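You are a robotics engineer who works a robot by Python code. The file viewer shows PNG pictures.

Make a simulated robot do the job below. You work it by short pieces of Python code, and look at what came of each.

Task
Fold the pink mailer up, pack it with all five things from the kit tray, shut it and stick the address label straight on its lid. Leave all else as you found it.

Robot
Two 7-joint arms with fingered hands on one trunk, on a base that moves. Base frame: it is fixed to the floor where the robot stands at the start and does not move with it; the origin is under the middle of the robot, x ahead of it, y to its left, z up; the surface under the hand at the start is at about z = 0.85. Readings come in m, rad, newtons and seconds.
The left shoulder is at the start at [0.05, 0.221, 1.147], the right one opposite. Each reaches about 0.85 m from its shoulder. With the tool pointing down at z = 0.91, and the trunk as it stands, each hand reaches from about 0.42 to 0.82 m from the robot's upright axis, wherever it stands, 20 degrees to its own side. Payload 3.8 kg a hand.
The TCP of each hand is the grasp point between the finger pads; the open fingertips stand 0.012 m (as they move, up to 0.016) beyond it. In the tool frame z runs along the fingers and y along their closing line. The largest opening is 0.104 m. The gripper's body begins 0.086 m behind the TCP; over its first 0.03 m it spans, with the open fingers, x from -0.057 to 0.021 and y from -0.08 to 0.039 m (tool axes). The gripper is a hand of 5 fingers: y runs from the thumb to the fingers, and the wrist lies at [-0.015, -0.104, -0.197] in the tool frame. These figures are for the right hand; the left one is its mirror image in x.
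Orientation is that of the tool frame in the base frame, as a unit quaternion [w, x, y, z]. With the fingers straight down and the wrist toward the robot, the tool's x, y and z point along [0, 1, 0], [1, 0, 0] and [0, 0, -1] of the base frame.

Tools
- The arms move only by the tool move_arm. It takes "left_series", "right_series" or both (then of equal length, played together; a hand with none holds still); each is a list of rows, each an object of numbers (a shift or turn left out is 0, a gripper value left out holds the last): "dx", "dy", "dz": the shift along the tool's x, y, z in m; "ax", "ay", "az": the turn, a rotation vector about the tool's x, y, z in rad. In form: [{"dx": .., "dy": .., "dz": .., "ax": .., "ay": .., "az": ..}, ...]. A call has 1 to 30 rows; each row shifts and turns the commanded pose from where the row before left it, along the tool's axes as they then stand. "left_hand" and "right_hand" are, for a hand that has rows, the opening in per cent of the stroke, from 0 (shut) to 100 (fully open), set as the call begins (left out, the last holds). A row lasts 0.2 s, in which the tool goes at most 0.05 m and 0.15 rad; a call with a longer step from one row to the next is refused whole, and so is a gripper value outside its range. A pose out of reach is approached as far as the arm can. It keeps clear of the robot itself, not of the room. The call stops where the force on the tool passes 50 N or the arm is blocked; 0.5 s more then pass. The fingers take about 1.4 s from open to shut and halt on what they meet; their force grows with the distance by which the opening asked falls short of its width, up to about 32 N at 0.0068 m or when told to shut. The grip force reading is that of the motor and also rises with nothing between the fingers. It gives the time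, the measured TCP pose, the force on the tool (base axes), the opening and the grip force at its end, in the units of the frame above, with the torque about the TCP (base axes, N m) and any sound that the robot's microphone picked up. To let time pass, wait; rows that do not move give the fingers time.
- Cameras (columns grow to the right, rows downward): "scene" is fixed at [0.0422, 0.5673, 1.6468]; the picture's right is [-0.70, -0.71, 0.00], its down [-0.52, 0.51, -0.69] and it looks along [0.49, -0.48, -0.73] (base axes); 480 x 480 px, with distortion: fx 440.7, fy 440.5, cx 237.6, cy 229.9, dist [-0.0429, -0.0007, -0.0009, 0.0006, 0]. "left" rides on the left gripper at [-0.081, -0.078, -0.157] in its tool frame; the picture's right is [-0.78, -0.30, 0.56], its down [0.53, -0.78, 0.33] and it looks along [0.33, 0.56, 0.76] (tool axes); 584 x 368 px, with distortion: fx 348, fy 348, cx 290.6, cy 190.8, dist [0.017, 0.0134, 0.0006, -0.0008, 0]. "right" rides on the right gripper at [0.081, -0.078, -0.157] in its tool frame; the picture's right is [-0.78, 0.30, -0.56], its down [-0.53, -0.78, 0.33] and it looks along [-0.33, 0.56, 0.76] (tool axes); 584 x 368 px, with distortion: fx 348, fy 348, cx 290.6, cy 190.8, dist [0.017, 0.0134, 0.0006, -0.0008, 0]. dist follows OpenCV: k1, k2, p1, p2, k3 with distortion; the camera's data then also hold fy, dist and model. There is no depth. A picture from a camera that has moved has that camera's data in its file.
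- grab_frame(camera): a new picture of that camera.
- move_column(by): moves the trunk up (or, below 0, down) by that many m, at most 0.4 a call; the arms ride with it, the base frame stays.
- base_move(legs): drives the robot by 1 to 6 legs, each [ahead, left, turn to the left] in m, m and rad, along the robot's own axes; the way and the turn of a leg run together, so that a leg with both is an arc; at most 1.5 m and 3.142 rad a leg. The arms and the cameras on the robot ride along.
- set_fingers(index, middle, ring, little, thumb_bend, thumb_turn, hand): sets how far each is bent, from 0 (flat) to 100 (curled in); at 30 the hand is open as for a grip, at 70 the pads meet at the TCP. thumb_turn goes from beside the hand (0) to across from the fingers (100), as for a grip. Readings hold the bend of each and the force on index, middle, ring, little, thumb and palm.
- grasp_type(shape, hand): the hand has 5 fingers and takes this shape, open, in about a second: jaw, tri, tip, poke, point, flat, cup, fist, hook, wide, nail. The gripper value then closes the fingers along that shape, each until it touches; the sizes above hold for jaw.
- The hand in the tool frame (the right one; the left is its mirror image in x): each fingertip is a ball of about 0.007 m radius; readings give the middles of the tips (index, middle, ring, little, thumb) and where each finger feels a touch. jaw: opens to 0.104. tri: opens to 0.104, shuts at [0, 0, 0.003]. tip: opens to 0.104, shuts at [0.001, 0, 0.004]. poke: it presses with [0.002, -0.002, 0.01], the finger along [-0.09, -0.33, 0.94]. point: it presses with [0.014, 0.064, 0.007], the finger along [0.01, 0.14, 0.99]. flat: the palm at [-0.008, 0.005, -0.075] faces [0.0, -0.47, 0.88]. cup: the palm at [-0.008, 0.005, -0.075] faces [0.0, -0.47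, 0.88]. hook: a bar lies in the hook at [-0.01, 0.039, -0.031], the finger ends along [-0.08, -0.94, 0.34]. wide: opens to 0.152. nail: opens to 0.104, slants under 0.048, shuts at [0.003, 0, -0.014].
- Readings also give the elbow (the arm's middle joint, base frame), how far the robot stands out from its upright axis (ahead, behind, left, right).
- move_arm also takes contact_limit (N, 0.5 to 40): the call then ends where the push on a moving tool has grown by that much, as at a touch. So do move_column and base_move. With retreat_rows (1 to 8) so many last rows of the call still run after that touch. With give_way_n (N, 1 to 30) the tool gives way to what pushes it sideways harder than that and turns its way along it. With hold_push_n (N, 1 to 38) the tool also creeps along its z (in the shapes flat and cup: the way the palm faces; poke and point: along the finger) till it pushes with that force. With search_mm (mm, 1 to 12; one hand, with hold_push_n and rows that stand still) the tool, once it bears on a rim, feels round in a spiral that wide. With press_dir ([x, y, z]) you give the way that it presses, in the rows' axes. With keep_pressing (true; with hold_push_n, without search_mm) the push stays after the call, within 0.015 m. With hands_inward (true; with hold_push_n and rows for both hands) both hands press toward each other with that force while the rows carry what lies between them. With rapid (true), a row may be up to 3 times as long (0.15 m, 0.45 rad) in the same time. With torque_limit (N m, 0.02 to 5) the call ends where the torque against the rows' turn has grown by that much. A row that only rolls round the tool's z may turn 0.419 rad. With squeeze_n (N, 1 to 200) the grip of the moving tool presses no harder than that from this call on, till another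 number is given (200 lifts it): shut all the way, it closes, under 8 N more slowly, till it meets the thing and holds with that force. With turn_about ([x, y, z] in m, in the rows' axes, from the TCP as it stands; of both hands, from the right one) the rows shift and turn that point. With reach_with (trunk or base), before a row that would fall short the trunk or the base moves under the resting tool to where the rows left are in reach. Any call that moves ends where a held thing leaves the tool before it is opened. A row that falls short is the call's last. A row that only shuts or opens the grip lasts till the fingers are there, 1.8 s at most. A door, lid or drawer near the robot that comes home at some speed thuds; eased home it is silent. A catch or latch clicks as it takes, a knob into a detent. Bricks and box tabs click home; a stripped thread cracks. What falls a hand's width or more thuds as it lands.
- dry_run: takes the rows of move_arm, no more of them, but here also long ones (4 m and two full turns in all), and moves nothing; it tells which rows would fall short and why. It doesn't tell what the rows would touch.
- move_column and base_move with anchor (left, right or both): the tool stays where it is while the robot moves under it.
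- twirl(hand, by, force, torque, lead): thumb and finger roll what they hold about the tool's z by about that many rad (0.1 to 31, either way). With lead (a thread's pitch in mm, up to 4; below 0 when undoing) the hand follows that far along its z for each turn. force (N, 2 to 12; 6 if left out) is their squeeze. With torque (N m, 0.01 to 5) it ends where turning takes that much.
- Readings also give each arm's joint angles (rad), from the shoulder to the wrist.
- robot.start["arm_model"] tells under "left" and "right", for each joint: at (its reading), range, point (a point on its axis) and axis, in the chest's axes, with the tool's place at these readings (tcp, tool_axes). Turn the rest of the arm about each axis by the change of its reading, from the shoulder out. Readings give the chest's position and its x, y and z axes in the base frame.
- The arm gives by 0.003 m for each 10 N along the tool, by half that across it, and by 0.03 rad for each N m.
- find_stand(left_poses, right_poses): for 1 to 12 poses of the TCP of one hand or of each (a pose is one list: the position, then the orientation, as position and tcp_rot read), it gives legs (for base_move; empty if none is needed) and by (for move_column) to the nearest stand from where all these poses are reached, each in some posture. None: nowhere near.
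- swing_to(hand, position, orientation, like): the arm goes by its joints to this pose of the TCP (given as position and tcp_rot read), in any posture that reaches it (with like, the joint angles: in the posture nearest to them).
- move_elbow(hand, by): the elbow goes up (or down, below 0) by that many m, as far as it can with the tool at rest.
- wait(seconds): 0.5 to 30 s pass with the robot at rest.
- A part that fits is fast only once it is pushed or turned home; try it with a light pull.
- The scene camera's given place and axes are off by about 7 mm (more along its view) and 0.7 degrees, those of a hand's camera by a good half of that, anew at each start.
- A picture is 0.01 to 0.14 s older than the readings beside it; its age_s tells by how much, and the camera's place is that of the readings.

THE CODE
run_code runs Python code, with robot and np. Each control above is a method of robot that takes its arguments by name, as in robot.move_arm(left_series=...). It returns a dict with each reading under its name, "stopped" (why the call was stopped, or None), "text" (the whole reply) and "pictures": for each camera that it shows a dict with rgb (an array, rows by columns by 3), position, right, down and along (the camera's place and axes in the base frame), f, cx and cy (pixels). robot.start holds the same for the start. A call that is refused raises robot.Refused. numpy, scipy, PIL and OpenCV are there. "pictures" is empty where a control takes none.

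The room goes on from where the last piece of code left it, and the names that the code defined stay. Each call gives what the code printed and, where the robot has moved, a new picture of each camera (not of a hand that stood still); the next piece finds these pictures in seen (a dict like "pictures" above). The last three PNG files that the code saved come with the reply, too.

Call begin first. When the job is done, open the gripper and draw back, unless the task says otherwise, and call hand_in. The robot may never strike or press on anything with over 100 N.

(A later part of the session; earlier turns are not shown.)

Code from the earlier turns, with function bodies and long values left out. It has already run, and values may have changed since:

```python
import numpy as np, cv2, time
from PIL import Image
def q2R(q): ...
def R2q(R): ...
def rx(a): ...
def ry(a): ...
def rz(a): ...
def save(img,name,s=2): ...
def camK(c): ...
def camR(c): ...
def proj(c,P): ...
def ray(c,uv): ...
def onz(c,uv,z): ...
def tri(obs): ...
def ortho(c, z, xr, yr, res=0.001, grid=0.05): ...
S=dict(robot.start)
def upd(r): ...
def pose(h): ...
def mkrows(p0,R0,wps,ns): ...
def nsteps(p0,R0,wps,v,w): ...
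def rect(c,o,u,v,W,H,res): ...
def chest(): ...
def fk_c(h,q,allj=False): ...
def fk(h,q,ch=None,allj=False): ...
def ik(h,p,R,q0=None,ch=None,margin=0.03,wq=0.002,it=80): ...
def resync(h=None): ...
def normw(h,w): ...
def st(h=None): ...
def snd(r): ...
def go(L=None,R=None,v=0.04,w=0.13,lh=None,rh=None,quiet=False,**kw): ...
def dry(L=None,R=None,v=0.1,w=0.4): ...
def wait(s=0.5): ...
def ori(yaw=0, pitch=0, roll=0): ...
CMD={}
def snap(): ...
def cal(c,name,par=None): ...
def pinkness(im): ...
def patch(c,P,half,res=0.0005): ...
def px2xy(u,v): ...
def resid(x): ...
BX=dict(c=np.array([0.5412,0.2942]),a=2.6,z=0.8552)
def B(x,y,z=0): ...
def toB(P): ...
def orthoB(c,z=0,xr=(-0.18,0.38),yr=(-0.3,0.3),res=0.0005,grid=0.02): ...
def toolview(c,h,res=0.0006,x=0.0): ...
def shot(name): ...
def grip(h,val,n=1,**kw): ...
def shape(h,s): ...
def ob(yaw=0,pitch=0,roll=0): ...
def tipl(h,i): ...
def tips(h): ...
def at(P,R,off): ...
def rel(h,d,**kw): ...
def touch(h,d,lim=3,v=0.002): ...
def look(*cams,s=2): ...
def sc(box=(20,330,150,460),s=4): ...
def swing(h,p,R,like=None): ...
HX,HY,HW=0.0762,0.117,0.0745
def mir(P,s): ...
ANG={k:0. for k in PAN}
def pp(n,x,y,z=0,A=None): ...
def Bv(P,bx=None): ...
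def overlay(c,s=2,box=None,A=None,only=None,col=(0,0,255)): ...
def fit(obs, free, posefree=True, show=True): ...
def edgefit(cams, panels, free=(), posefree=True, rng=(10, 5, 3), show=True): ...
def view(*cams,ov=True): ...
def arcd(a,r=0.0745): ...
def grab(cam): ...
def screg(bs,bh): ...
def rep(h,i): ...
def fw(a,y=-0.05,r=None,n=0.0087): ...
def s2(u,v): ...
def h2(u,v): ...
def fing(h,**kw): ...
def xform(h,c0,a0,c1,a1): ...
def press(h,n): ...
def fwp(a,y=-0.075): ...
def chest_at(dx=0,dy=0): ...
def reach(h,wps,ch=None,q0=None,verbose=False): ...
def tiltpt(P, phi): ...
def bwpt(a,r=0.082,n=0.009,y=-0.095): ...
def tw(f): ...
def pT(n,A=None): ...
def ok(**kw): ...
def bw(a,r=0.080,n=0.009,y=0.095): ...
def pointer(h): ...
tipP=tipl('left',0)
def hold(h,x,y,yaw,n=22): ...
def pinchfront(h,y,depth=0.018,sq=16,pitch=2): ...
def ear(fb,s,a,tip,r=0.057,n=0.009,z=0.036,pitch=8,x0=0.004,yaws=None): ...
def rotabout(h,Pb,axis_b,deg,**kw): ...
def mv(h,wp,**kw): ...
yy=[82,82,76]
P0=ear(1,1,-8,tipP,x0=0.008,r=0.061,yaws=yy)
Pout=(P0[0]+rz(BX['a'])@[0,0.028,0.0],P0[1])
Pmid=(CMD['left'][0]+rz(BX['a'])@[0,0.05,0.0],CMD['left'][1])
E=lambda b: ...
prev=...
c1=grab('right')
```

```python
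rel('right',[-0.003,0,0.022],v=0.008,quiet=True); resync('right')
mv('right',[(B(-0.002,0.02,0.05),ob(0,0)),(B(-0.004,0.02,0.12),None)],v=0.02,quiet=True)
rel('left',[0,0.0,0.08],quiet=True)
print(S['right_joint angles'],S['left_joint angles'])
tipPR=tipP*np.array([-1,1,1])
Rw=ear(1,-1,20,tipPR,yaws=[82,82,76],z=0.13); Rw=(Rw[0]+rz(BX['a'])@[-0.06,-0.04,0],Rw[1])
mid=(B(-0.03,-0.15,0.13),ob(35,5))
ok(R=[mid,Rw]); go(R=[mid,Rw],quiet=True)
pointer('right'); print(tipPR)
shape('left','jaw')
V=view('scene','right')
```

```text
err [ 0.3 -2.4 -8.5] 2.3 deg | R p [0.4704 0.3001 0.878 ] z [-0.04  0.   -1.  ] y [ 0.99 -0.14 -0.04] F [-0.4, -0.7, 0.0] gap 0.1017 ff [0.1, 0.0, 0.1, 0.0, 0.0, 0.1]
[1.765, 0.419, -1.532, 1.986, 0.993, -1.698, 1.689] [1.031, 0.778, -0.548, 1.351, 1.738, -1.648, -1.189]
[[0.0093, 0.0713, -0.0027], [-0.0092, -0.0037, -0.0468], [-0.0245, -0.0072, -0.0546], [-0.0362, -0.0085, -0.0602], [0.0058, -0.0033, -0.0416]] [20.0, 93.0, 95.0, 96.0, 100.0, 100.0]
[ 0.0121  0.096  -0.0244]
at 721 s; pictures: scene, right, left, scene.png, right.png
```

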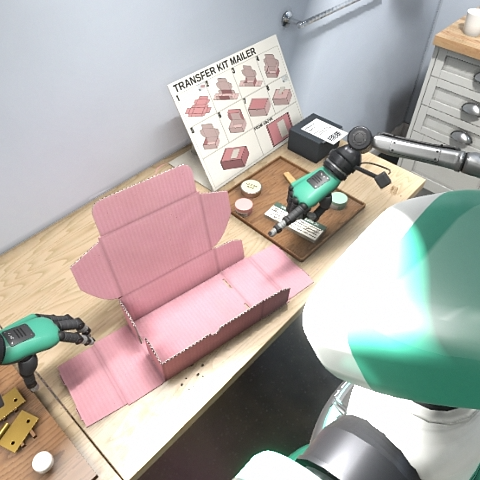

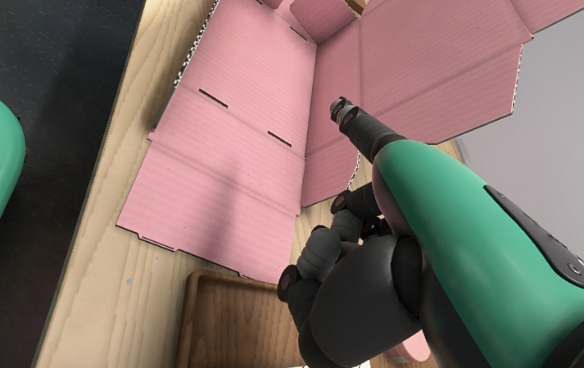

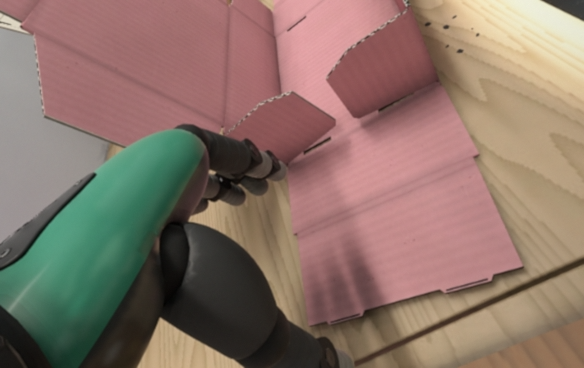

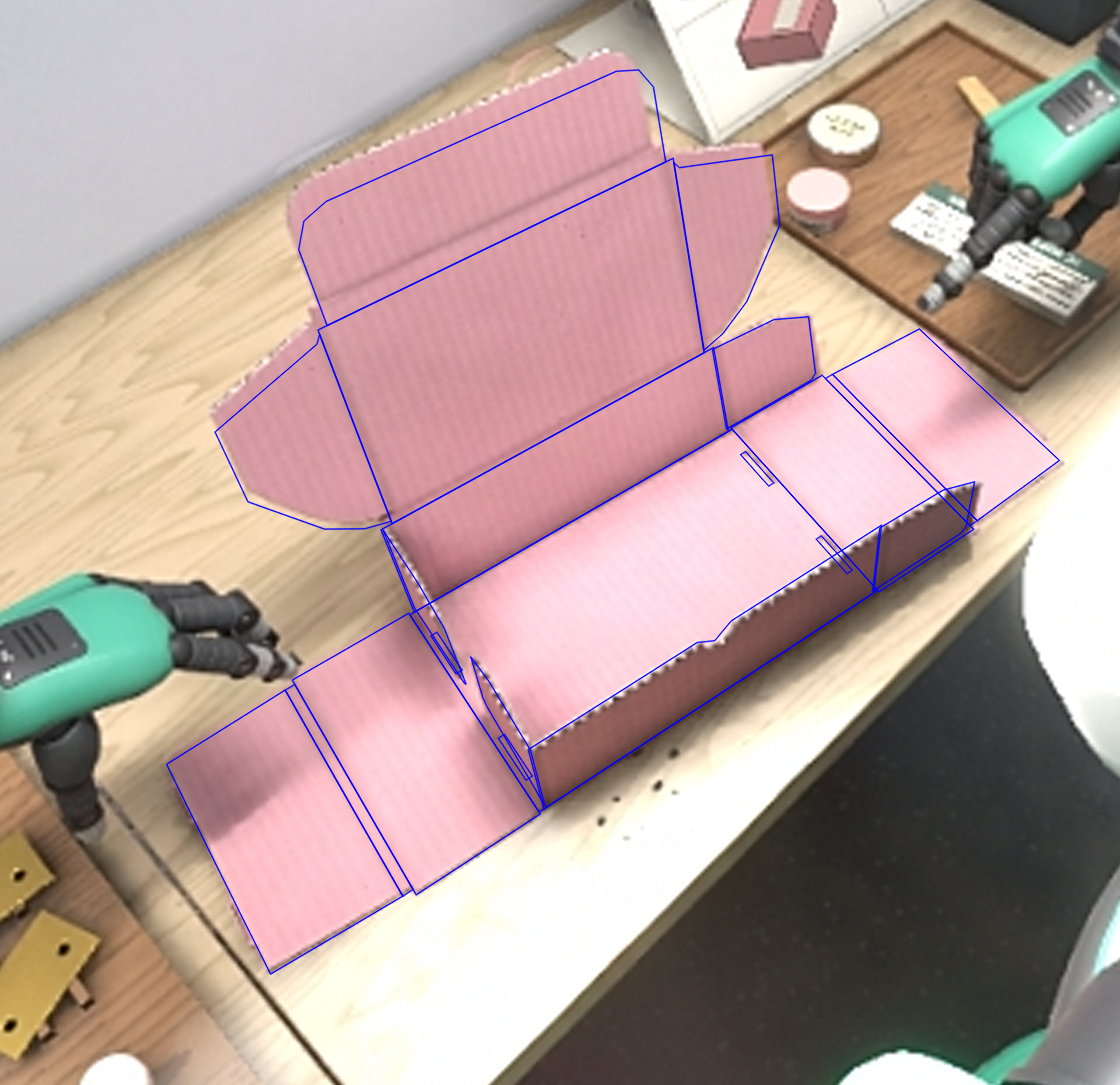

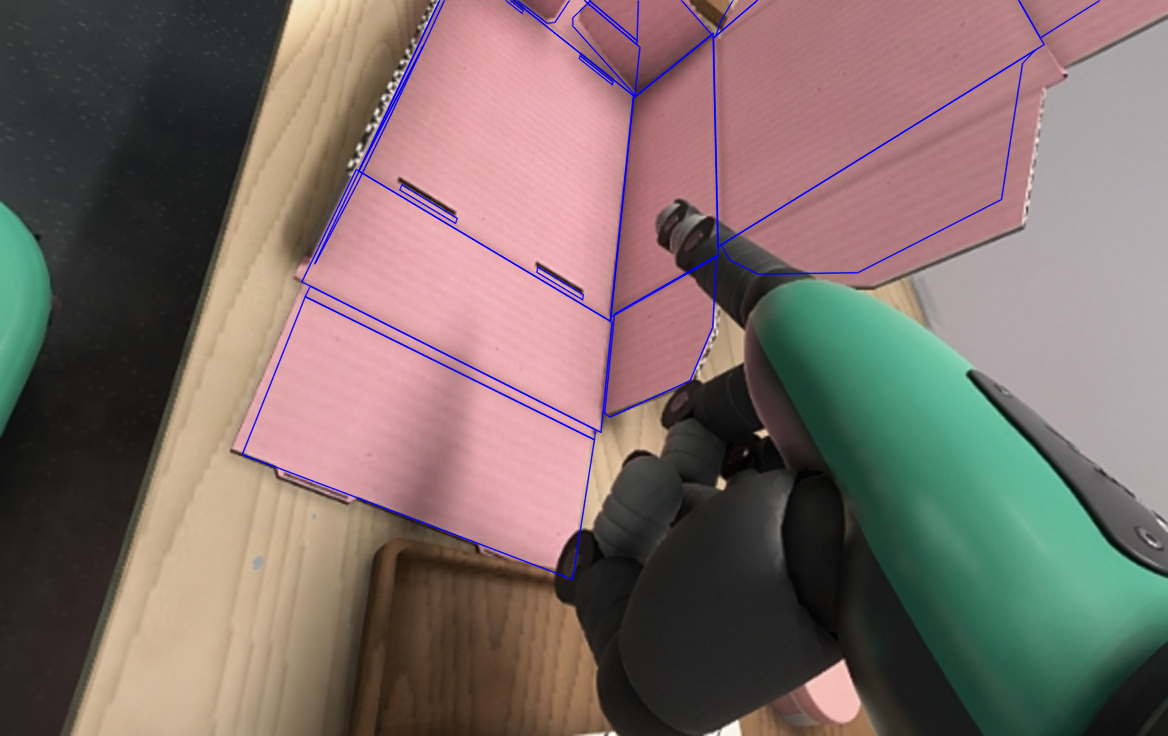

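```python
ANG['back']=77
fing('right',index=0); wait(0.5); print(S['right_fingertips'][0],S['right_bend'])
W=[(B(-0.02,0.17,0.14),ob(-40,3)),(B(-0.02,0.05,0.13),ob(-5,0)),(B(-0.002,-0.02,0.115),ob(0,0))]
ok(L=W); go(L=W,quiet=True); grip('left',100,n=2)
mv('left',(B(0.0,-0.02,0.06),None),v=0.015,quiet=True,contact_limit=3)
mv('left',(B(0.004,-0.02,0.022),None),v=0.008,quiet=True,contact_limit=3)
touch('left',[0,0,-0.02],lim=3); press('left',16); print(tips('left')*1000)
yy=[85,85,76]
P0=ear(1,-1,-8,tipPR,x0=0.010,r=0.061,yaws=yy,z=0.039)
Pout=(P0[0]+rz(BX['a'])@[0,-0.028,0.0],P0[1])
Pup=(Pout[0]+rz(BX['a'])@[-0.02,-0.01,0.05],P0[1])
ok(R=[Pup,Pout,P0])
go(R=[Pup],v=0.025,quiet=True); rep('right',0)
V=view('scene','left','right')
```

```text
[0.0108, 0.0959, -0.0236] [0.0, 93.0, 95.0, 96.0, 100.0, 100.0]
STOPPED: stopped in row 7 (left hand): the force on the tool changed by as much
 err [-1.6 -1.6  9.5] 0.2 deg | L p [0.4673 0.2599 0.864 ] z [ 0. -0. -1.] y [ 0.99 -0.14  0.  ] F [0.3, -0.3, 1.2] gap 0.0938 ff [0.0, 1.2, 0.0, 0.0, 0.0, 0.0]
L p [0.4671 0.2601 0.8625] z [ 0.03 -0.   -1.  ] y [ 0.99 -0.14  0.03] F [-3.9, 0.9, 16.3] gap 0.0932 ff [0.0, 12.9, 0.0, 0.0, 3.8, 0.1]
[[ 61.7198 -27.8487   8.3883]
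 [ 61.535  -10.3492   7.8674]
 [ 62.4219   7.2543  11.8787]
 [ 58.8785  21.7713  30.9729]
 [-56.3004 -21.3435   7.43  ]]
R ball [  83.8 -210.8   88.1] touch None F [ 0.   0.  -0.1] [0.0, 0.0, 0.0, 0.0, 0.0, 0.0]
at 741 s; pictures: scene, right, left, scene.png, left.png, right.png
```

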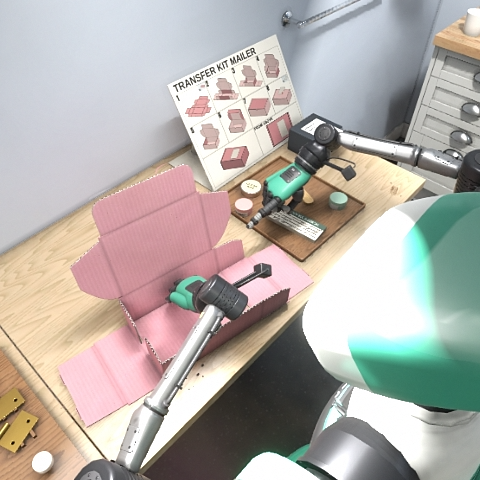

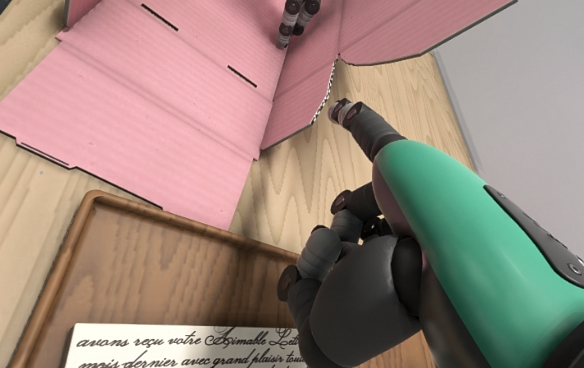

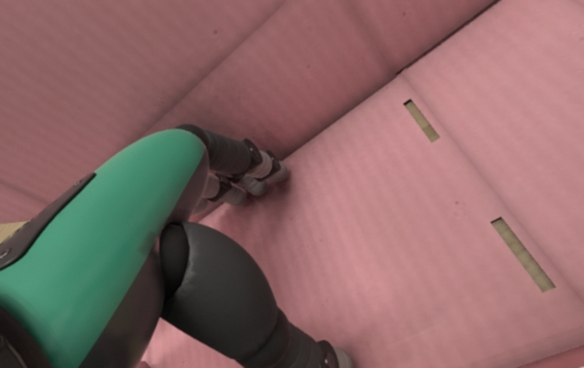

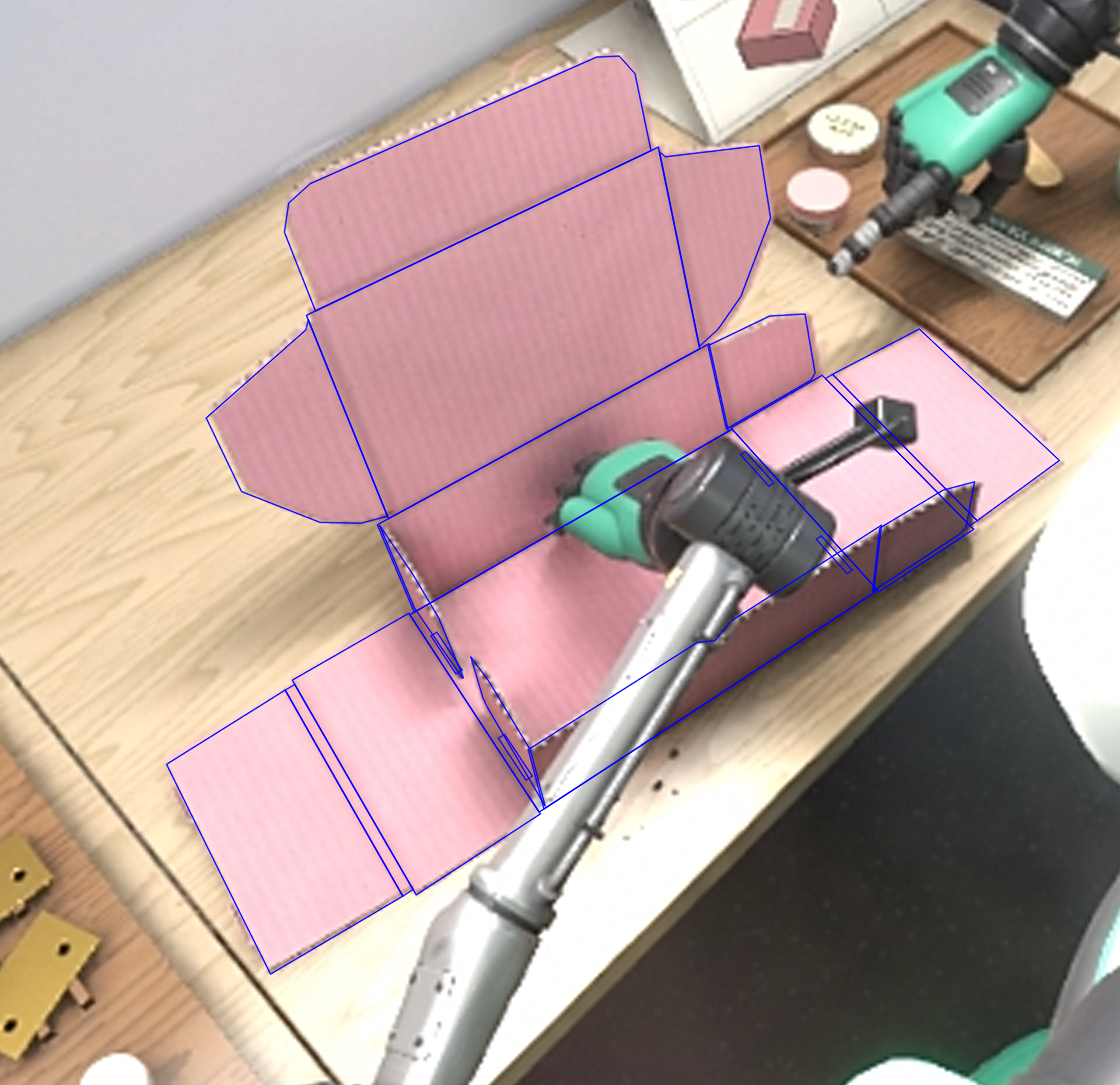

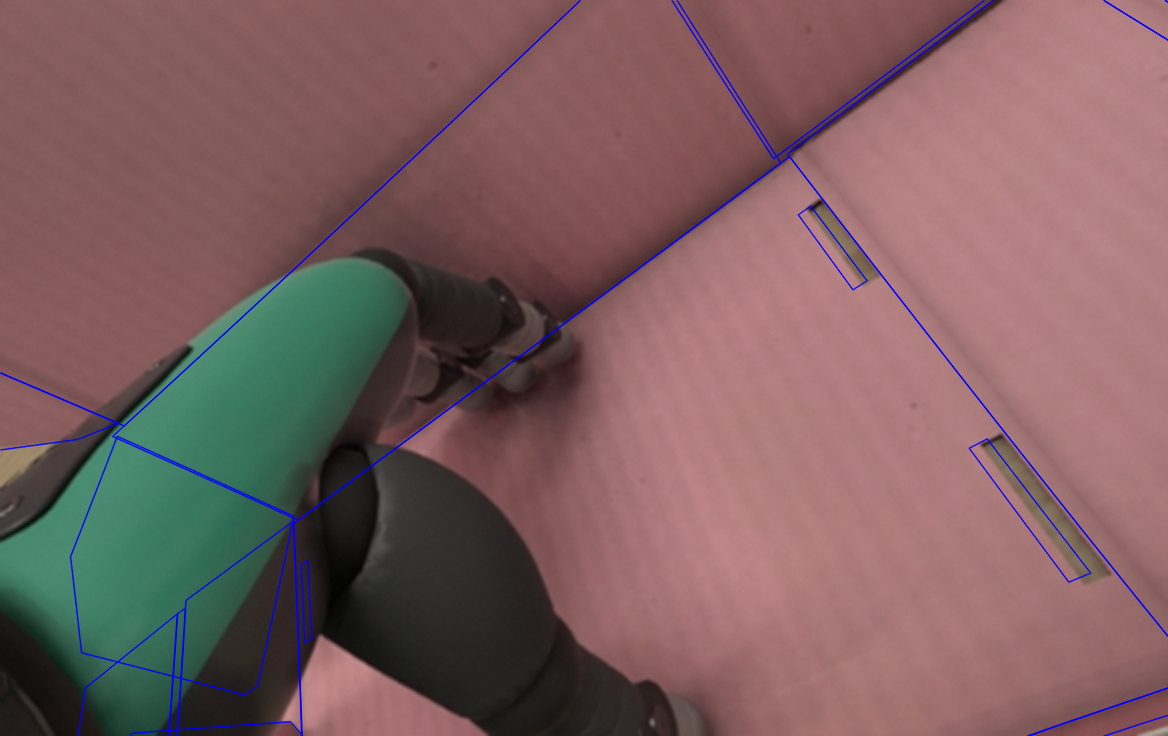

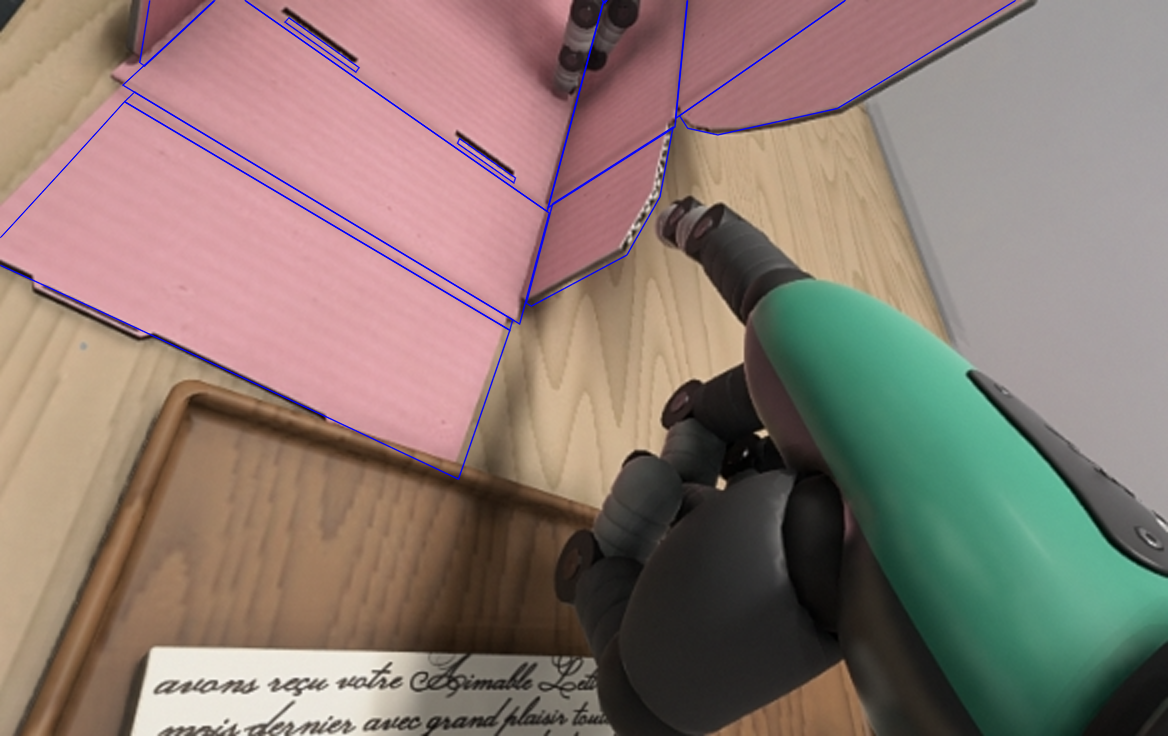

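```python
r=go(R=[Pout,P0],v=0.01,quiet=True,contact_limit=2.5); assert not r['stopped']
E=lambda b: ear(1,-1,b,tipPR,x0=0.0055,r=np.interp(b,[0,30],[0.061,0.057]),yaws=yy,z=0.039)
prev=-8
for a in (20,50,80,105,121):
    r=go(R=[E(b) for b in np.linspace(prev,a,4)[1:]],v=0.008,quiet=True,contact_limit=4); prev=a
    wait(0.5); print(a,end=' '); rep('right',0)
    if r['stopped']: break
ANG['ebR']=prev+5
c1=grab('left'); Image.fromarray(overlay(c1,2)).save('max.png')
if not r['stopped']:
    go(R=[E(b) for b in (105,90,75)],v=0.015,quiet=True)
    rel('right',[0,-0.03,0],quiet=True)
    ANG['ebR']=89
V=view('scene','left')
```

```text
err [-4.1  2.   0. ] 0.5 deg | R p [0.5011 0.0129 0.854 ] z [ 0.03  0.14 -0.99] y [0.23 0.96 0.14] F [1.5, -0.2, 0.2] gap 0.085 ff [1.1, 0.1, 0.0, 0.1, 0.0, 0.0]
20 R ball [  66.  -169.3   39.4] touch [  61.7 -166.8   39.4] F [ 1.2  0.  -0.2] [1.0, 0.0, 0.1, 0.0, 0.0, 0.1]
 err [-4.6 -0.3 -2.1] 0.4 deg | R p [0.4764 0.0285 0.8519] z [ 0.03  0.13 -0.99] y [0.23 0.96 0.14] F [-0.1, -1.2, 0.5] gap 0.0851 ff [0.9, 0.1, 0.2, 0.0, 0.1, 0.0]
50 R ball [  42.  -156.1   37.5] touch [  37.5 -148.1   39.3] F [ 1.  -1.  -0.6] [1.1, 0.0, 0.0, 0.0, 0.0, 0.0]
80 R ball [  18.  -124.3   51.6] touch [  22.1 -117.9   54.7] F [ 0.2 -0.7 -0.2] [0.8, 0.0, 0.1, 0.0, 0.0, 0.0]
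105 R ball [  12.3 -104.4   39.2] touch [ 17.5 -96.5  42.6] F [-0.1 -0.2  0.2] [0.5, 0.0, 0.0, 0.0, 0.0, 0.0]
121 R ball [ 30.7 -86.   55.8] touch [ 35.7 -79.2  57.5] F [-1.6  0.6  0.4] [3.8, 0.0, 0.1, 0.0, 0.1, 0.1]
at 764 s; pictures: scene, right, max.png, scene.png, left.png
```

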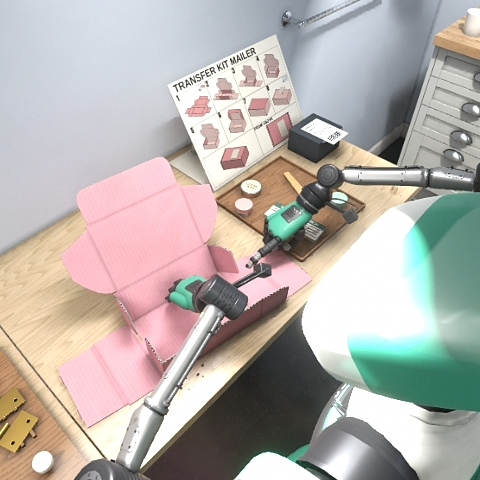

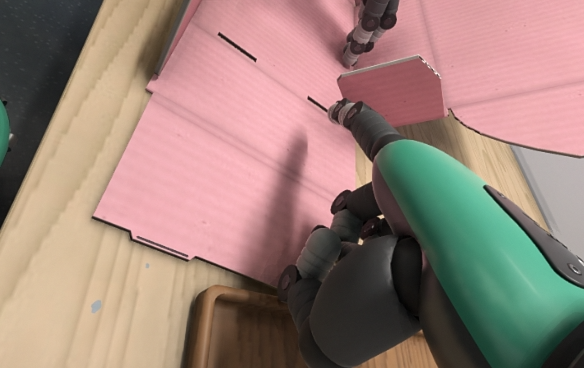

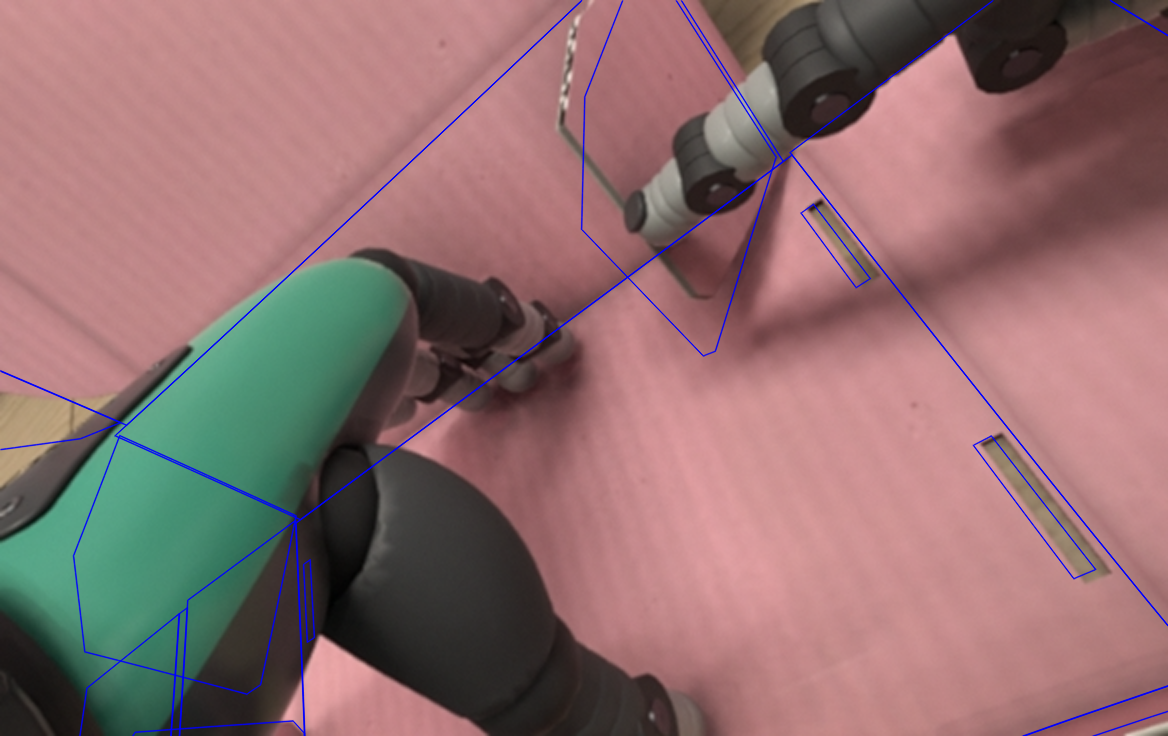

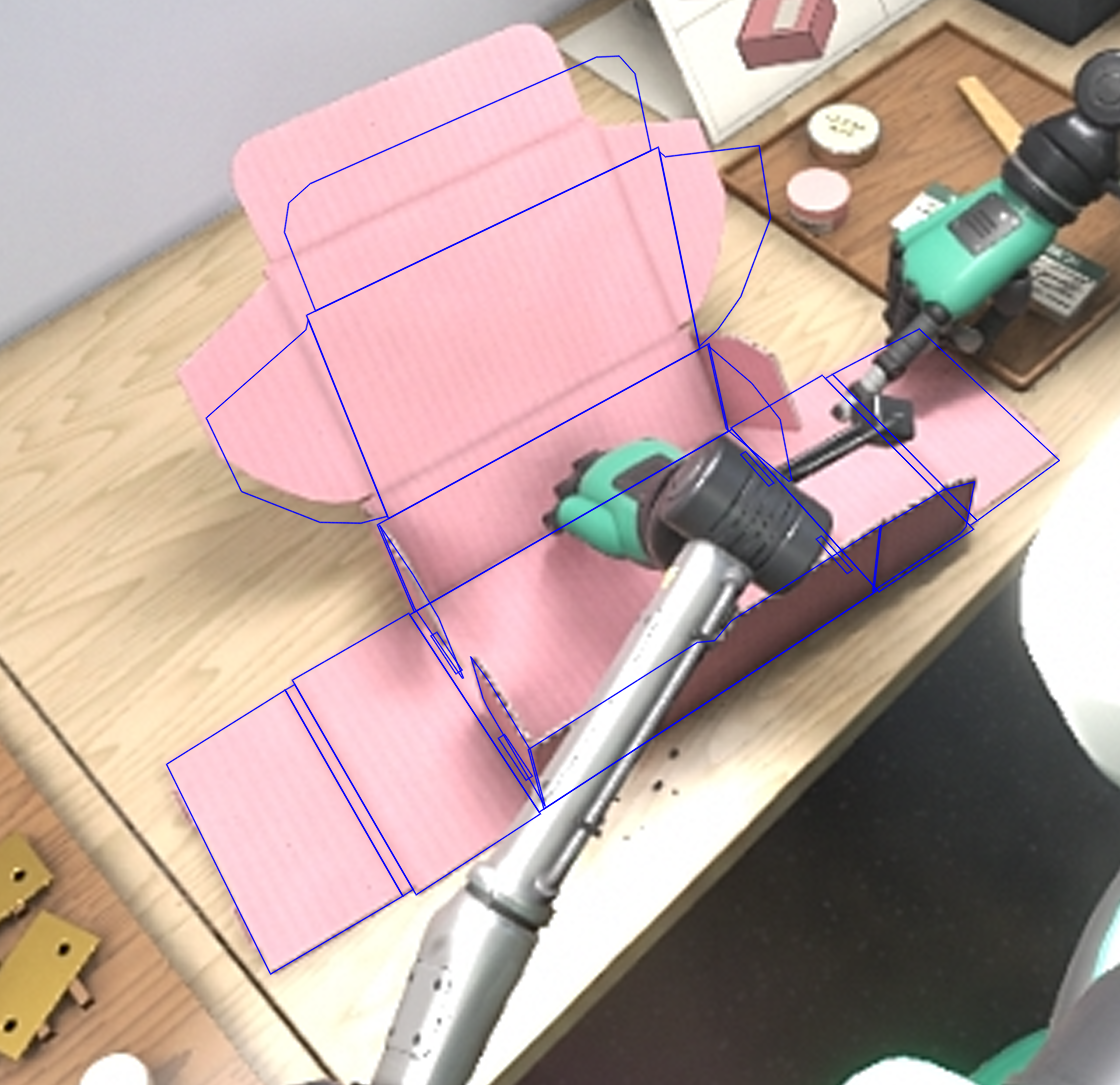

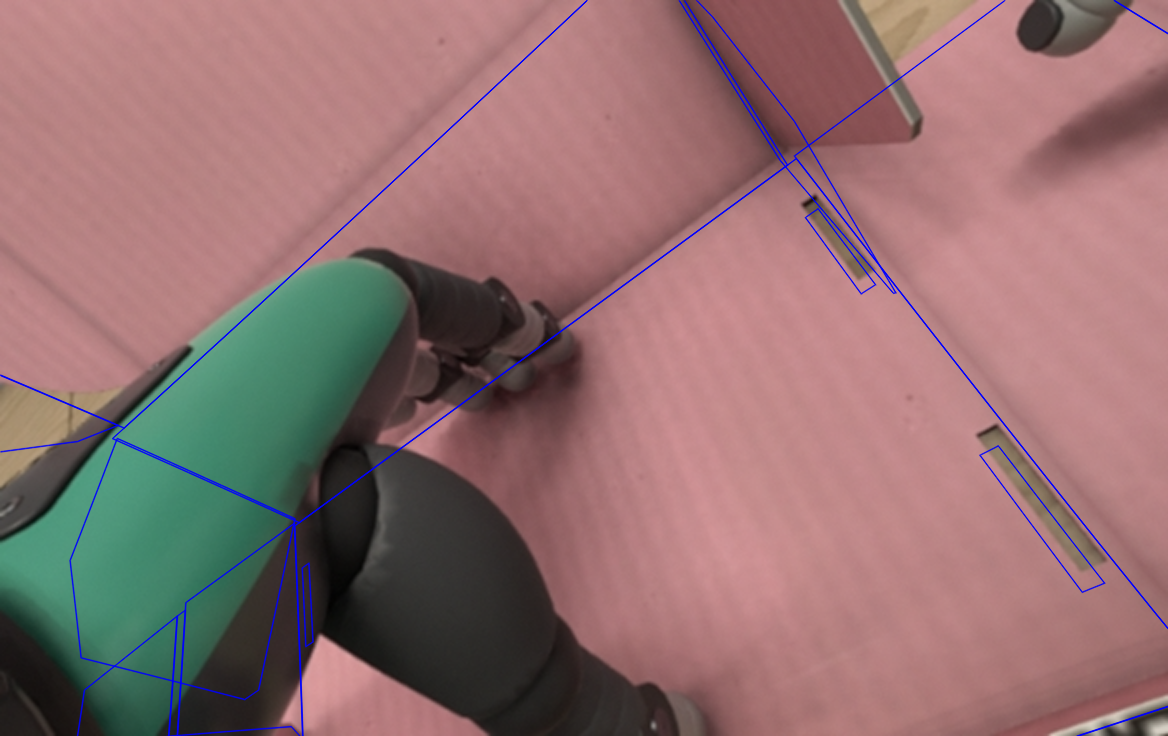

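```python
cs,cl=V['scene'],V['left']; cr=grab('right')
fit([(cs,'wL',.270,.172,*s2(179,376)),(cs,'wR',.270,-.172,*s2(698,121)),(cs,'lid',.300,.107,*s2(268,262)),(cs,'back',.150,.114,*s2(364,503)),(cs,'ebR',.081,-.185,*s2(799,428)),(cl,'ebR',.081,-.185,*h2(917,130)),
(cl,'base',.0405,-.1115,*h2(838,238)),(cl,'base',-.0405,-.1115,*h2(1042,497)),(cs,'iL',-.0705,.271,*s2(270,971)),(cs,'iR',-.0705,-.271,*s2(1063,463))],['back','lid','ebR'])
st()
V=view('scene','right')
```

```text
BX {'c': array([0.4694, 0.2794]), 'a': np.float64(-7.6582012599662095), 'z': 0.8525} {'back': np.float64(55.9), 'lid': np.float64(3.7), 'ebR': np.float64(75.0)} res [1.8 1.1 2.1 0.2 0.4 0.1 1.3 0.8 1.2 2.6]
L p [0.4703 0.2593 0.8625] z [ 0.02 -0.01 -1.  ] y [ 0.99 -0.13  0.02] F [-1.2, 0.6, 15.6] gap 0.0918 ff [0.1, 11.6, 0.0, 0.0, 4.1, 0.1]
R p [0.4583 0.0223 0.8539] z [ 0.04  0.13 -0.99] y [0.25 0.96 0.14] F [-1.1, 0.0, -0.3] gap 0.0826 ff [0.0, 0.1, 0.0, 0.0, 0.0, 0.0]
at 768 s; pictures: scene.png, right.png
```

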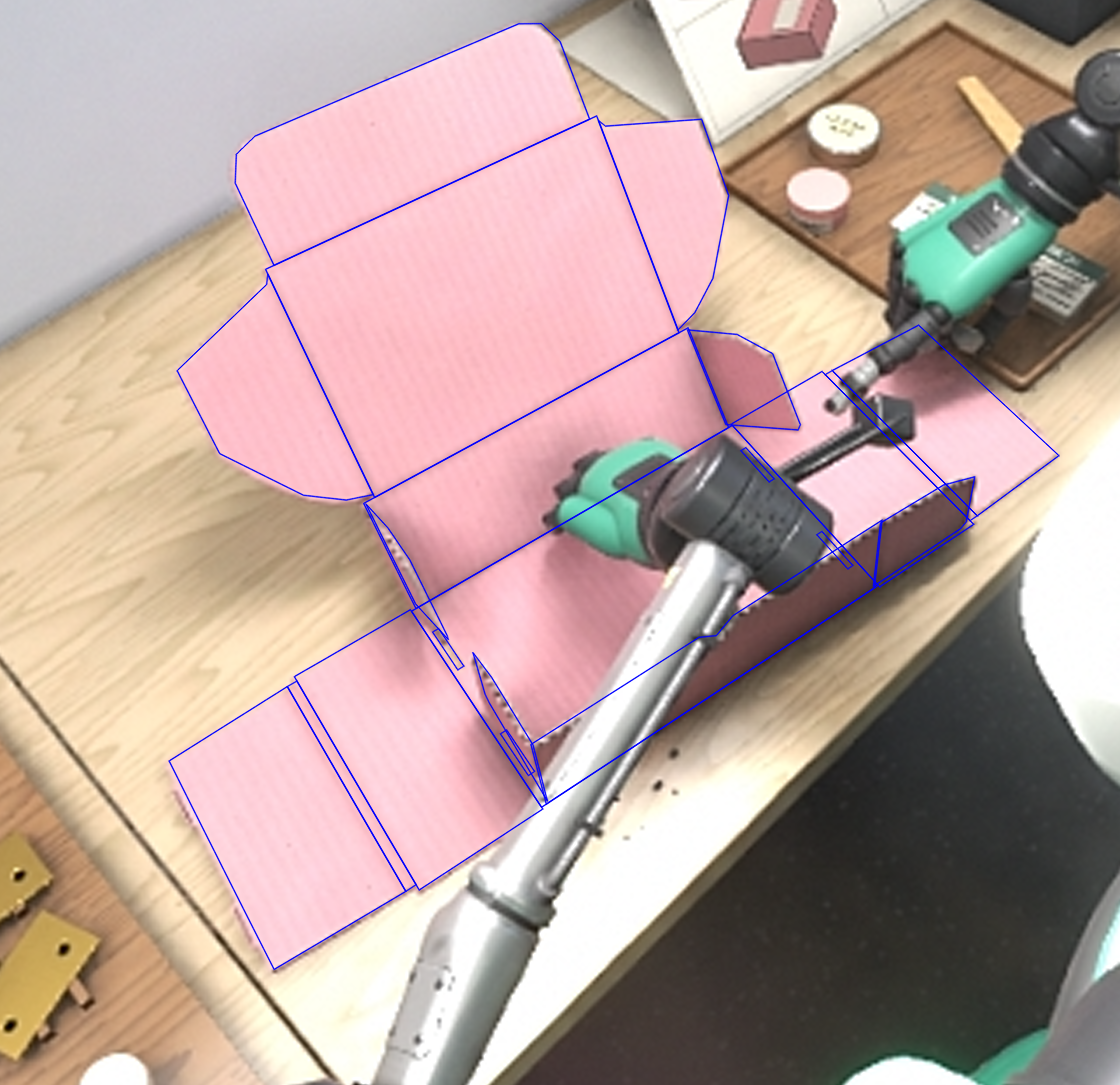

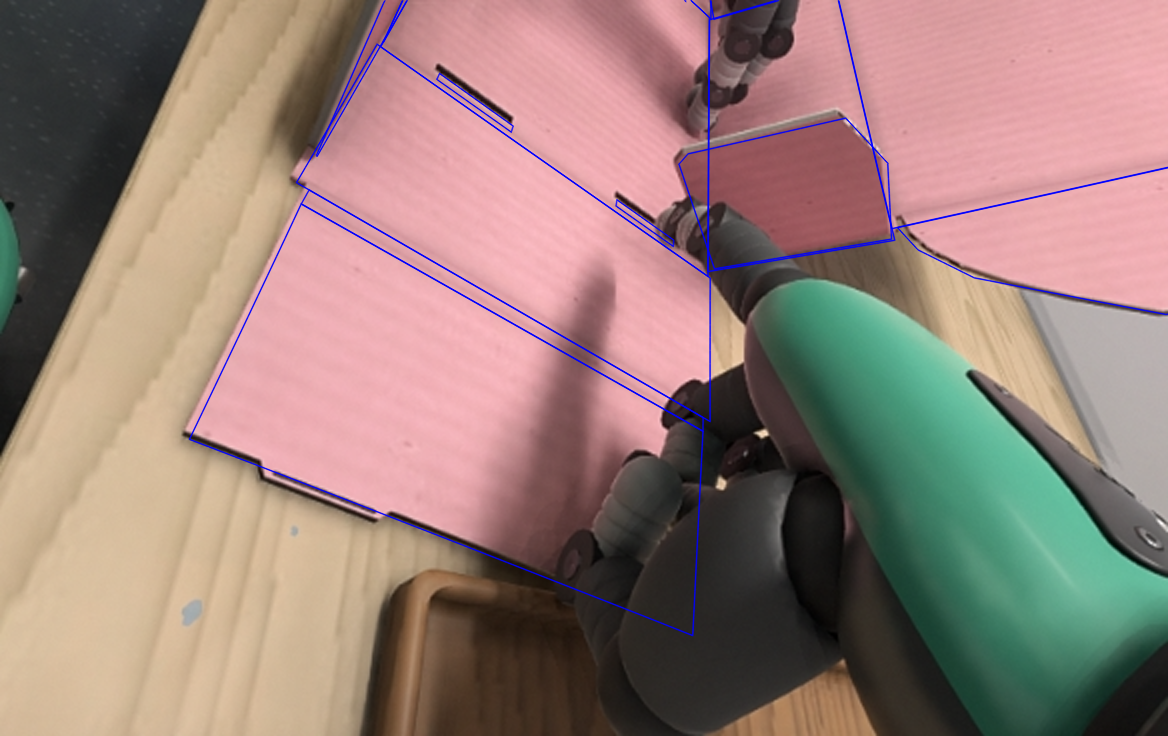

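```python
def chat(h,n=5):
    A=[]
    for i in range(n): wait(0.5); A.append(S[h+'_fingertips'][0]+[S[h+'_bend'][0]])
    print(np.array(A))
rel('right',[0,-0.03,0.02],quiet=True)
chat('right')
fing('right',index=8); chat('right')
```

```text
[[ 0.0109  0.0961 -0.0236  1.    ]
 [ 0.0109  0.0961 -0.0236  1.    ]
 [ 0.0109  0.0961 -0.0236  1.    ]
 [ 0.0109  0.0961 -0.0236  1.    ]
 [ 0.0109  0.0961 -0.0236  1.    ]]
[[ 0.0107  0.0876 -0.0151  9.    ]
 [ 0.0107  0.0876 -0.0151  9.    ]
 [ 0.0107  0.0876 -0.0151  9.    ]
 [ 0.0107  0.0876 -0.0151  9.    ]
 [ 0.0107  0.0876 -0.0151  9.    ]]
at 778 s; pictures: scene, right
```

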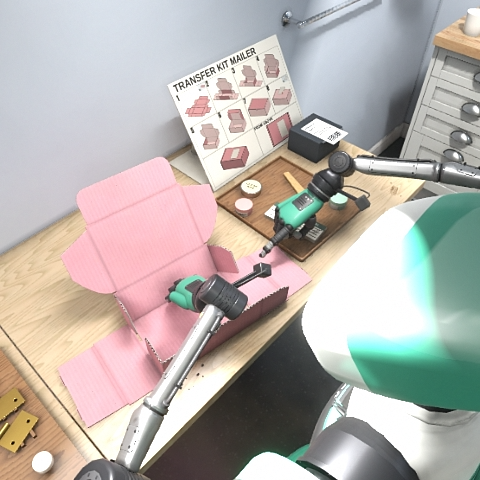

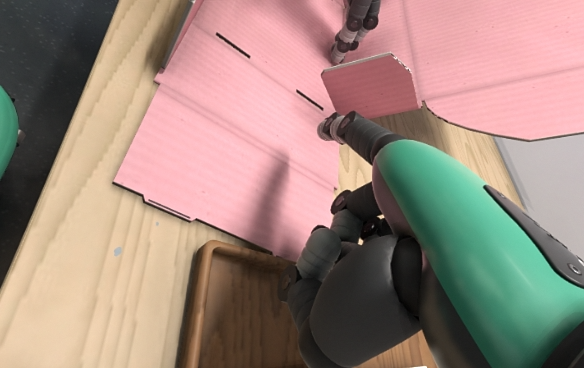

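```python
def unpress(h,dz=0.02):
    p0=pose(h)[0].copy(); rel(h,[0,0,dz],v=0.008,quiet=True); resync(h)
unpress('left',0.018); print(toB(pose('left')[0]))
mv('left',(B(-0.008,-0.012,0.018),ob(0,0)),v=0.004,quiet=True)
touch('left',[0,0,-0.015],lim=3); press('left',16); print(tips('left')*1000)
tipR=tipl('right',0)
def wingpush(th,d=0.125,y=-0.140,n=0.010):
    t=np.radians(th); return at(B(HX+d*np.cos(t)+n*np.sin(t),y,d*np.sin(t)-n*np.cos(t)),ob(85,14),tipR)
P0=wingpush(51); Pout=(P0[0]+rz(BX['a'])@[0,-0.055,0],P0[1]); P1=(CMD['right'][0]+rz(BX['a'])@[0,-0.02,0.05],CMD['right'][1])
ok(R=[P1,Pout,P0,wingpush(70),wingpush(90)])
go(R=[P1,Pout],v=0.02,quiet=True)
V=view('scene','right')
```

```text
err [  3.2   0.3 -11.3] 1.5 deg | L p [0.4703 0.2604 0.8692] z [ 0.  0. -1.] y [ 0.99 -0.13  0.  ] F [-0.3, -0.1, 0.0] gap 0.1016 ff [0.1, 0.0, 0.0, 0.0, 0.0, 0.1]
[ 0.0035 -0.0187  0.0167]
STOPPED: stopped in row 7 (left hand): the force on the tool changed by as much
 err [-1.2 -0.   7.5] 0.3 deg | L p [0.4586 0.2686 0.863 ] z [ 0.  0. -1.] y [ 0.99 -0.13  0.  ] F [0.8, 0.5, 0.5] gap 0.1013 ff [0.0, 1.4, 0.0, 0.0, 0.1, 0.0]
L p [0.459  0.2674 0.8628] z [ 0.03 -0.01 -1.  ] y [ 0.99 -0.13  0.03] F [-1.9, 2.3, 16.3] gap 0.1014 ff [0.0, 13.4, 0.1, 0.0, 3.0, 0.0]
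[[ 50.6103 -19.3935   8.7175]
 [ 50.1944  -1.0971   7.9371]
 [ 51.2406  15.7209  12.1061]
 [ 47.664   30.2861  31.1575]
 [-68.8016 -13.3359   6.979 ]]
 err [-4.1  0.1  1.4] 0.3 deg | R p [ 0.5931 -0.0171  0.9089] z [ 0.05  0.23 -0.97] y [0.21 0.95 0.24] F [-0.1, -0.3, 0.0] gap 0.079 ff [0.1, 0.0, 0.0, 0.0, 0.0, 0.0]
at 789 s; pictures: scene, right, left, scene.png, right.png
```

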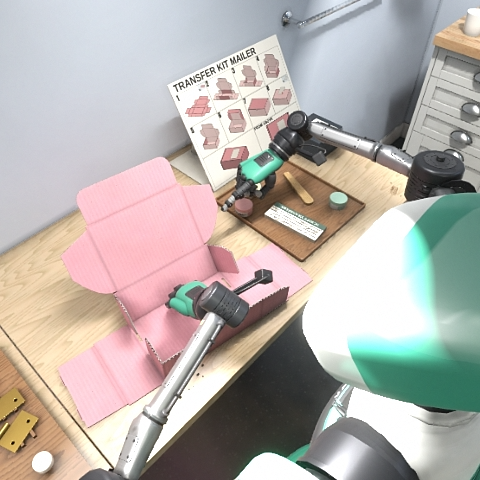

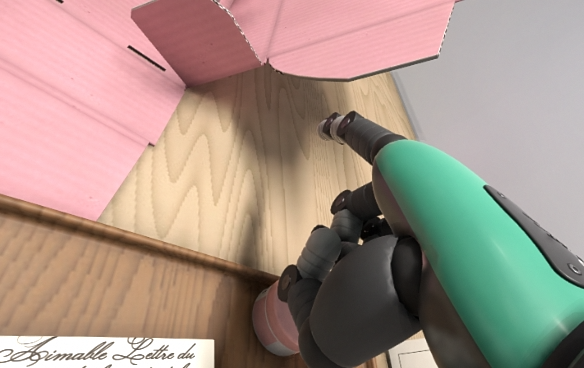

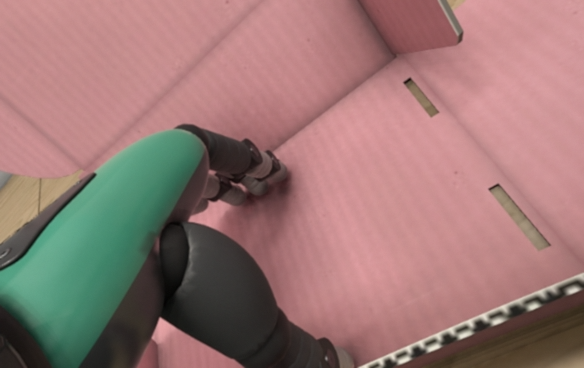

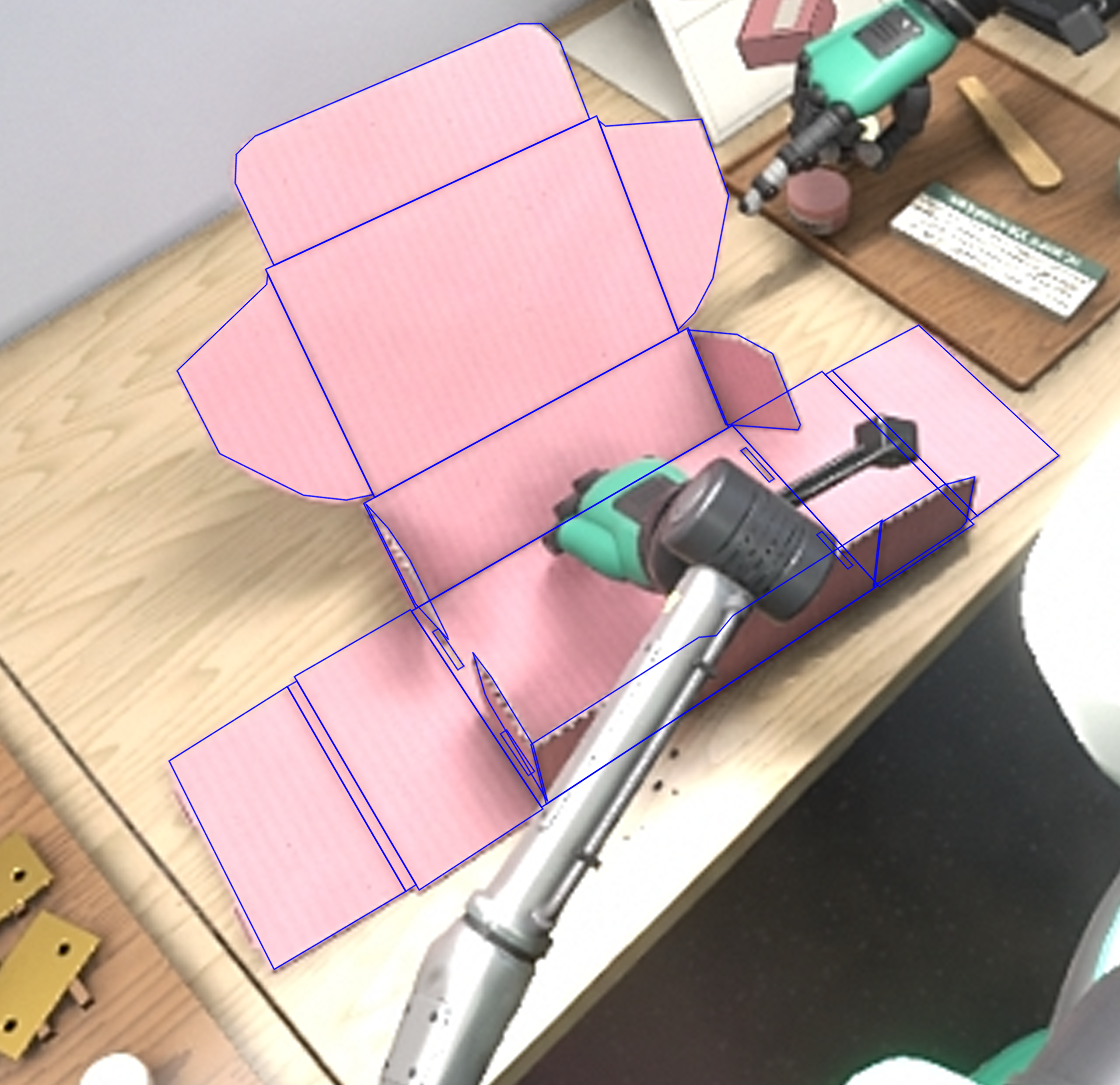

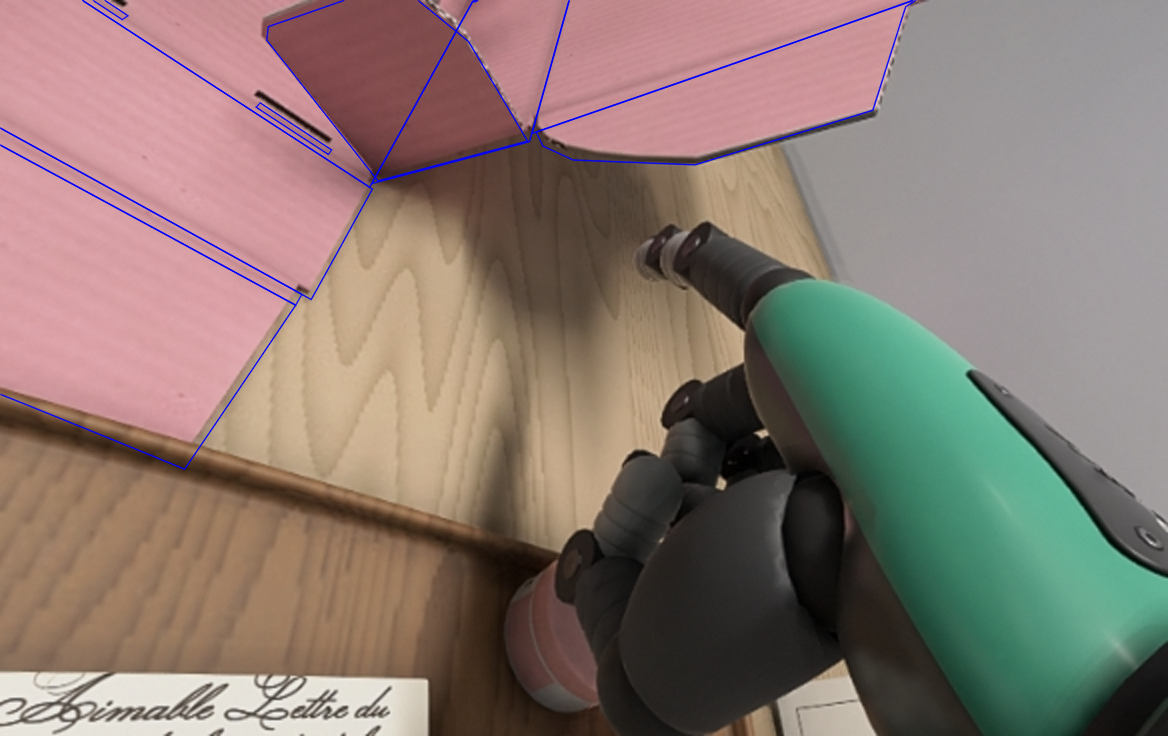

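```python
P0=wingpush(47)
go(R=[(P0[0]+rz(BX['a'])@[0,-0.04,0],None),P0],v=0.01,quiet=True,contact_limit=3)
prev=47
for a in (60,72,80,86):
    r=go(R=[wingpush(b) for b in np.linspace(prev,a,3)[1:]],v=0.008,quiet=True,contact_limit=3); prev=a
    wait(0.5); print(a,end=' '); rep('right',0)
    if r['stopped']: break
ANG['back']=88
V=view('scene','right','left')
```

```text
err [-4.5  1.8 -0.8] 0.3 deg | R p [0.5849 0.0411 0.9191] z [ 0.05  0.23 -0.97] y [0.21 0.95 0.24] F [0.5, -0.2, -0.8] gap 0.0789 ff [0.3, 0.0, 0.1, 0.1, 0.0, 0.0]
60 R ball [ 142.6 -138.7  102.1] touch None F [ 0.5 -0.4  0.1] [0.1, 0.0, 0.0, 0.0, 0.1, 0.0]
 err [-3.9  1.8 -0.7] 0.3 deg | R p [0.5627 0.0442 0.9317] z [ 0.05  0.23 -0.97] y [0.21 0.95 0.24] F [0.3, -0.4, -0.5] gap 0.0838 ff [0.3, 0.1, 0.0, 0.0, 0.0, 0.1]
72 R ball [ 120.8 -141.2  109.4] touch None F [ 0.3 -0.2  0.1] [0.2, 0.1, 0.1, 0.0, 0.1, 0.0]
80 R ball [ 104.7 -134.5  127.5] touch [  93.3 -172.3  148.8] F [ 0.2 -0.3  0.1] [0.5, 0.0, 0.0, 0.0, 0.1, 0.0]
 err [-3.6  2.9 -1.8] 0.3 deg | R p [0.5338 0.0492 0.9389] z [ 0.05  0.23 -0.97] y [0.21 0.95 0.24] F [1.2, 0.3, 0.1] gap 0.084 ff [0.5, 0.0, 0.0, 0.0, 0.0, 0.0]
86 R ball [  91.3 -132.9  130.2] touch [  80.  -170.   149.4] F [ 0.1 -0.1  0.2] [0.3, 0.0, 0.0, 0.0, 0.0, 0.0]
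at 805 s; pictures: scene, right, scene.png, right.png, left.png
```

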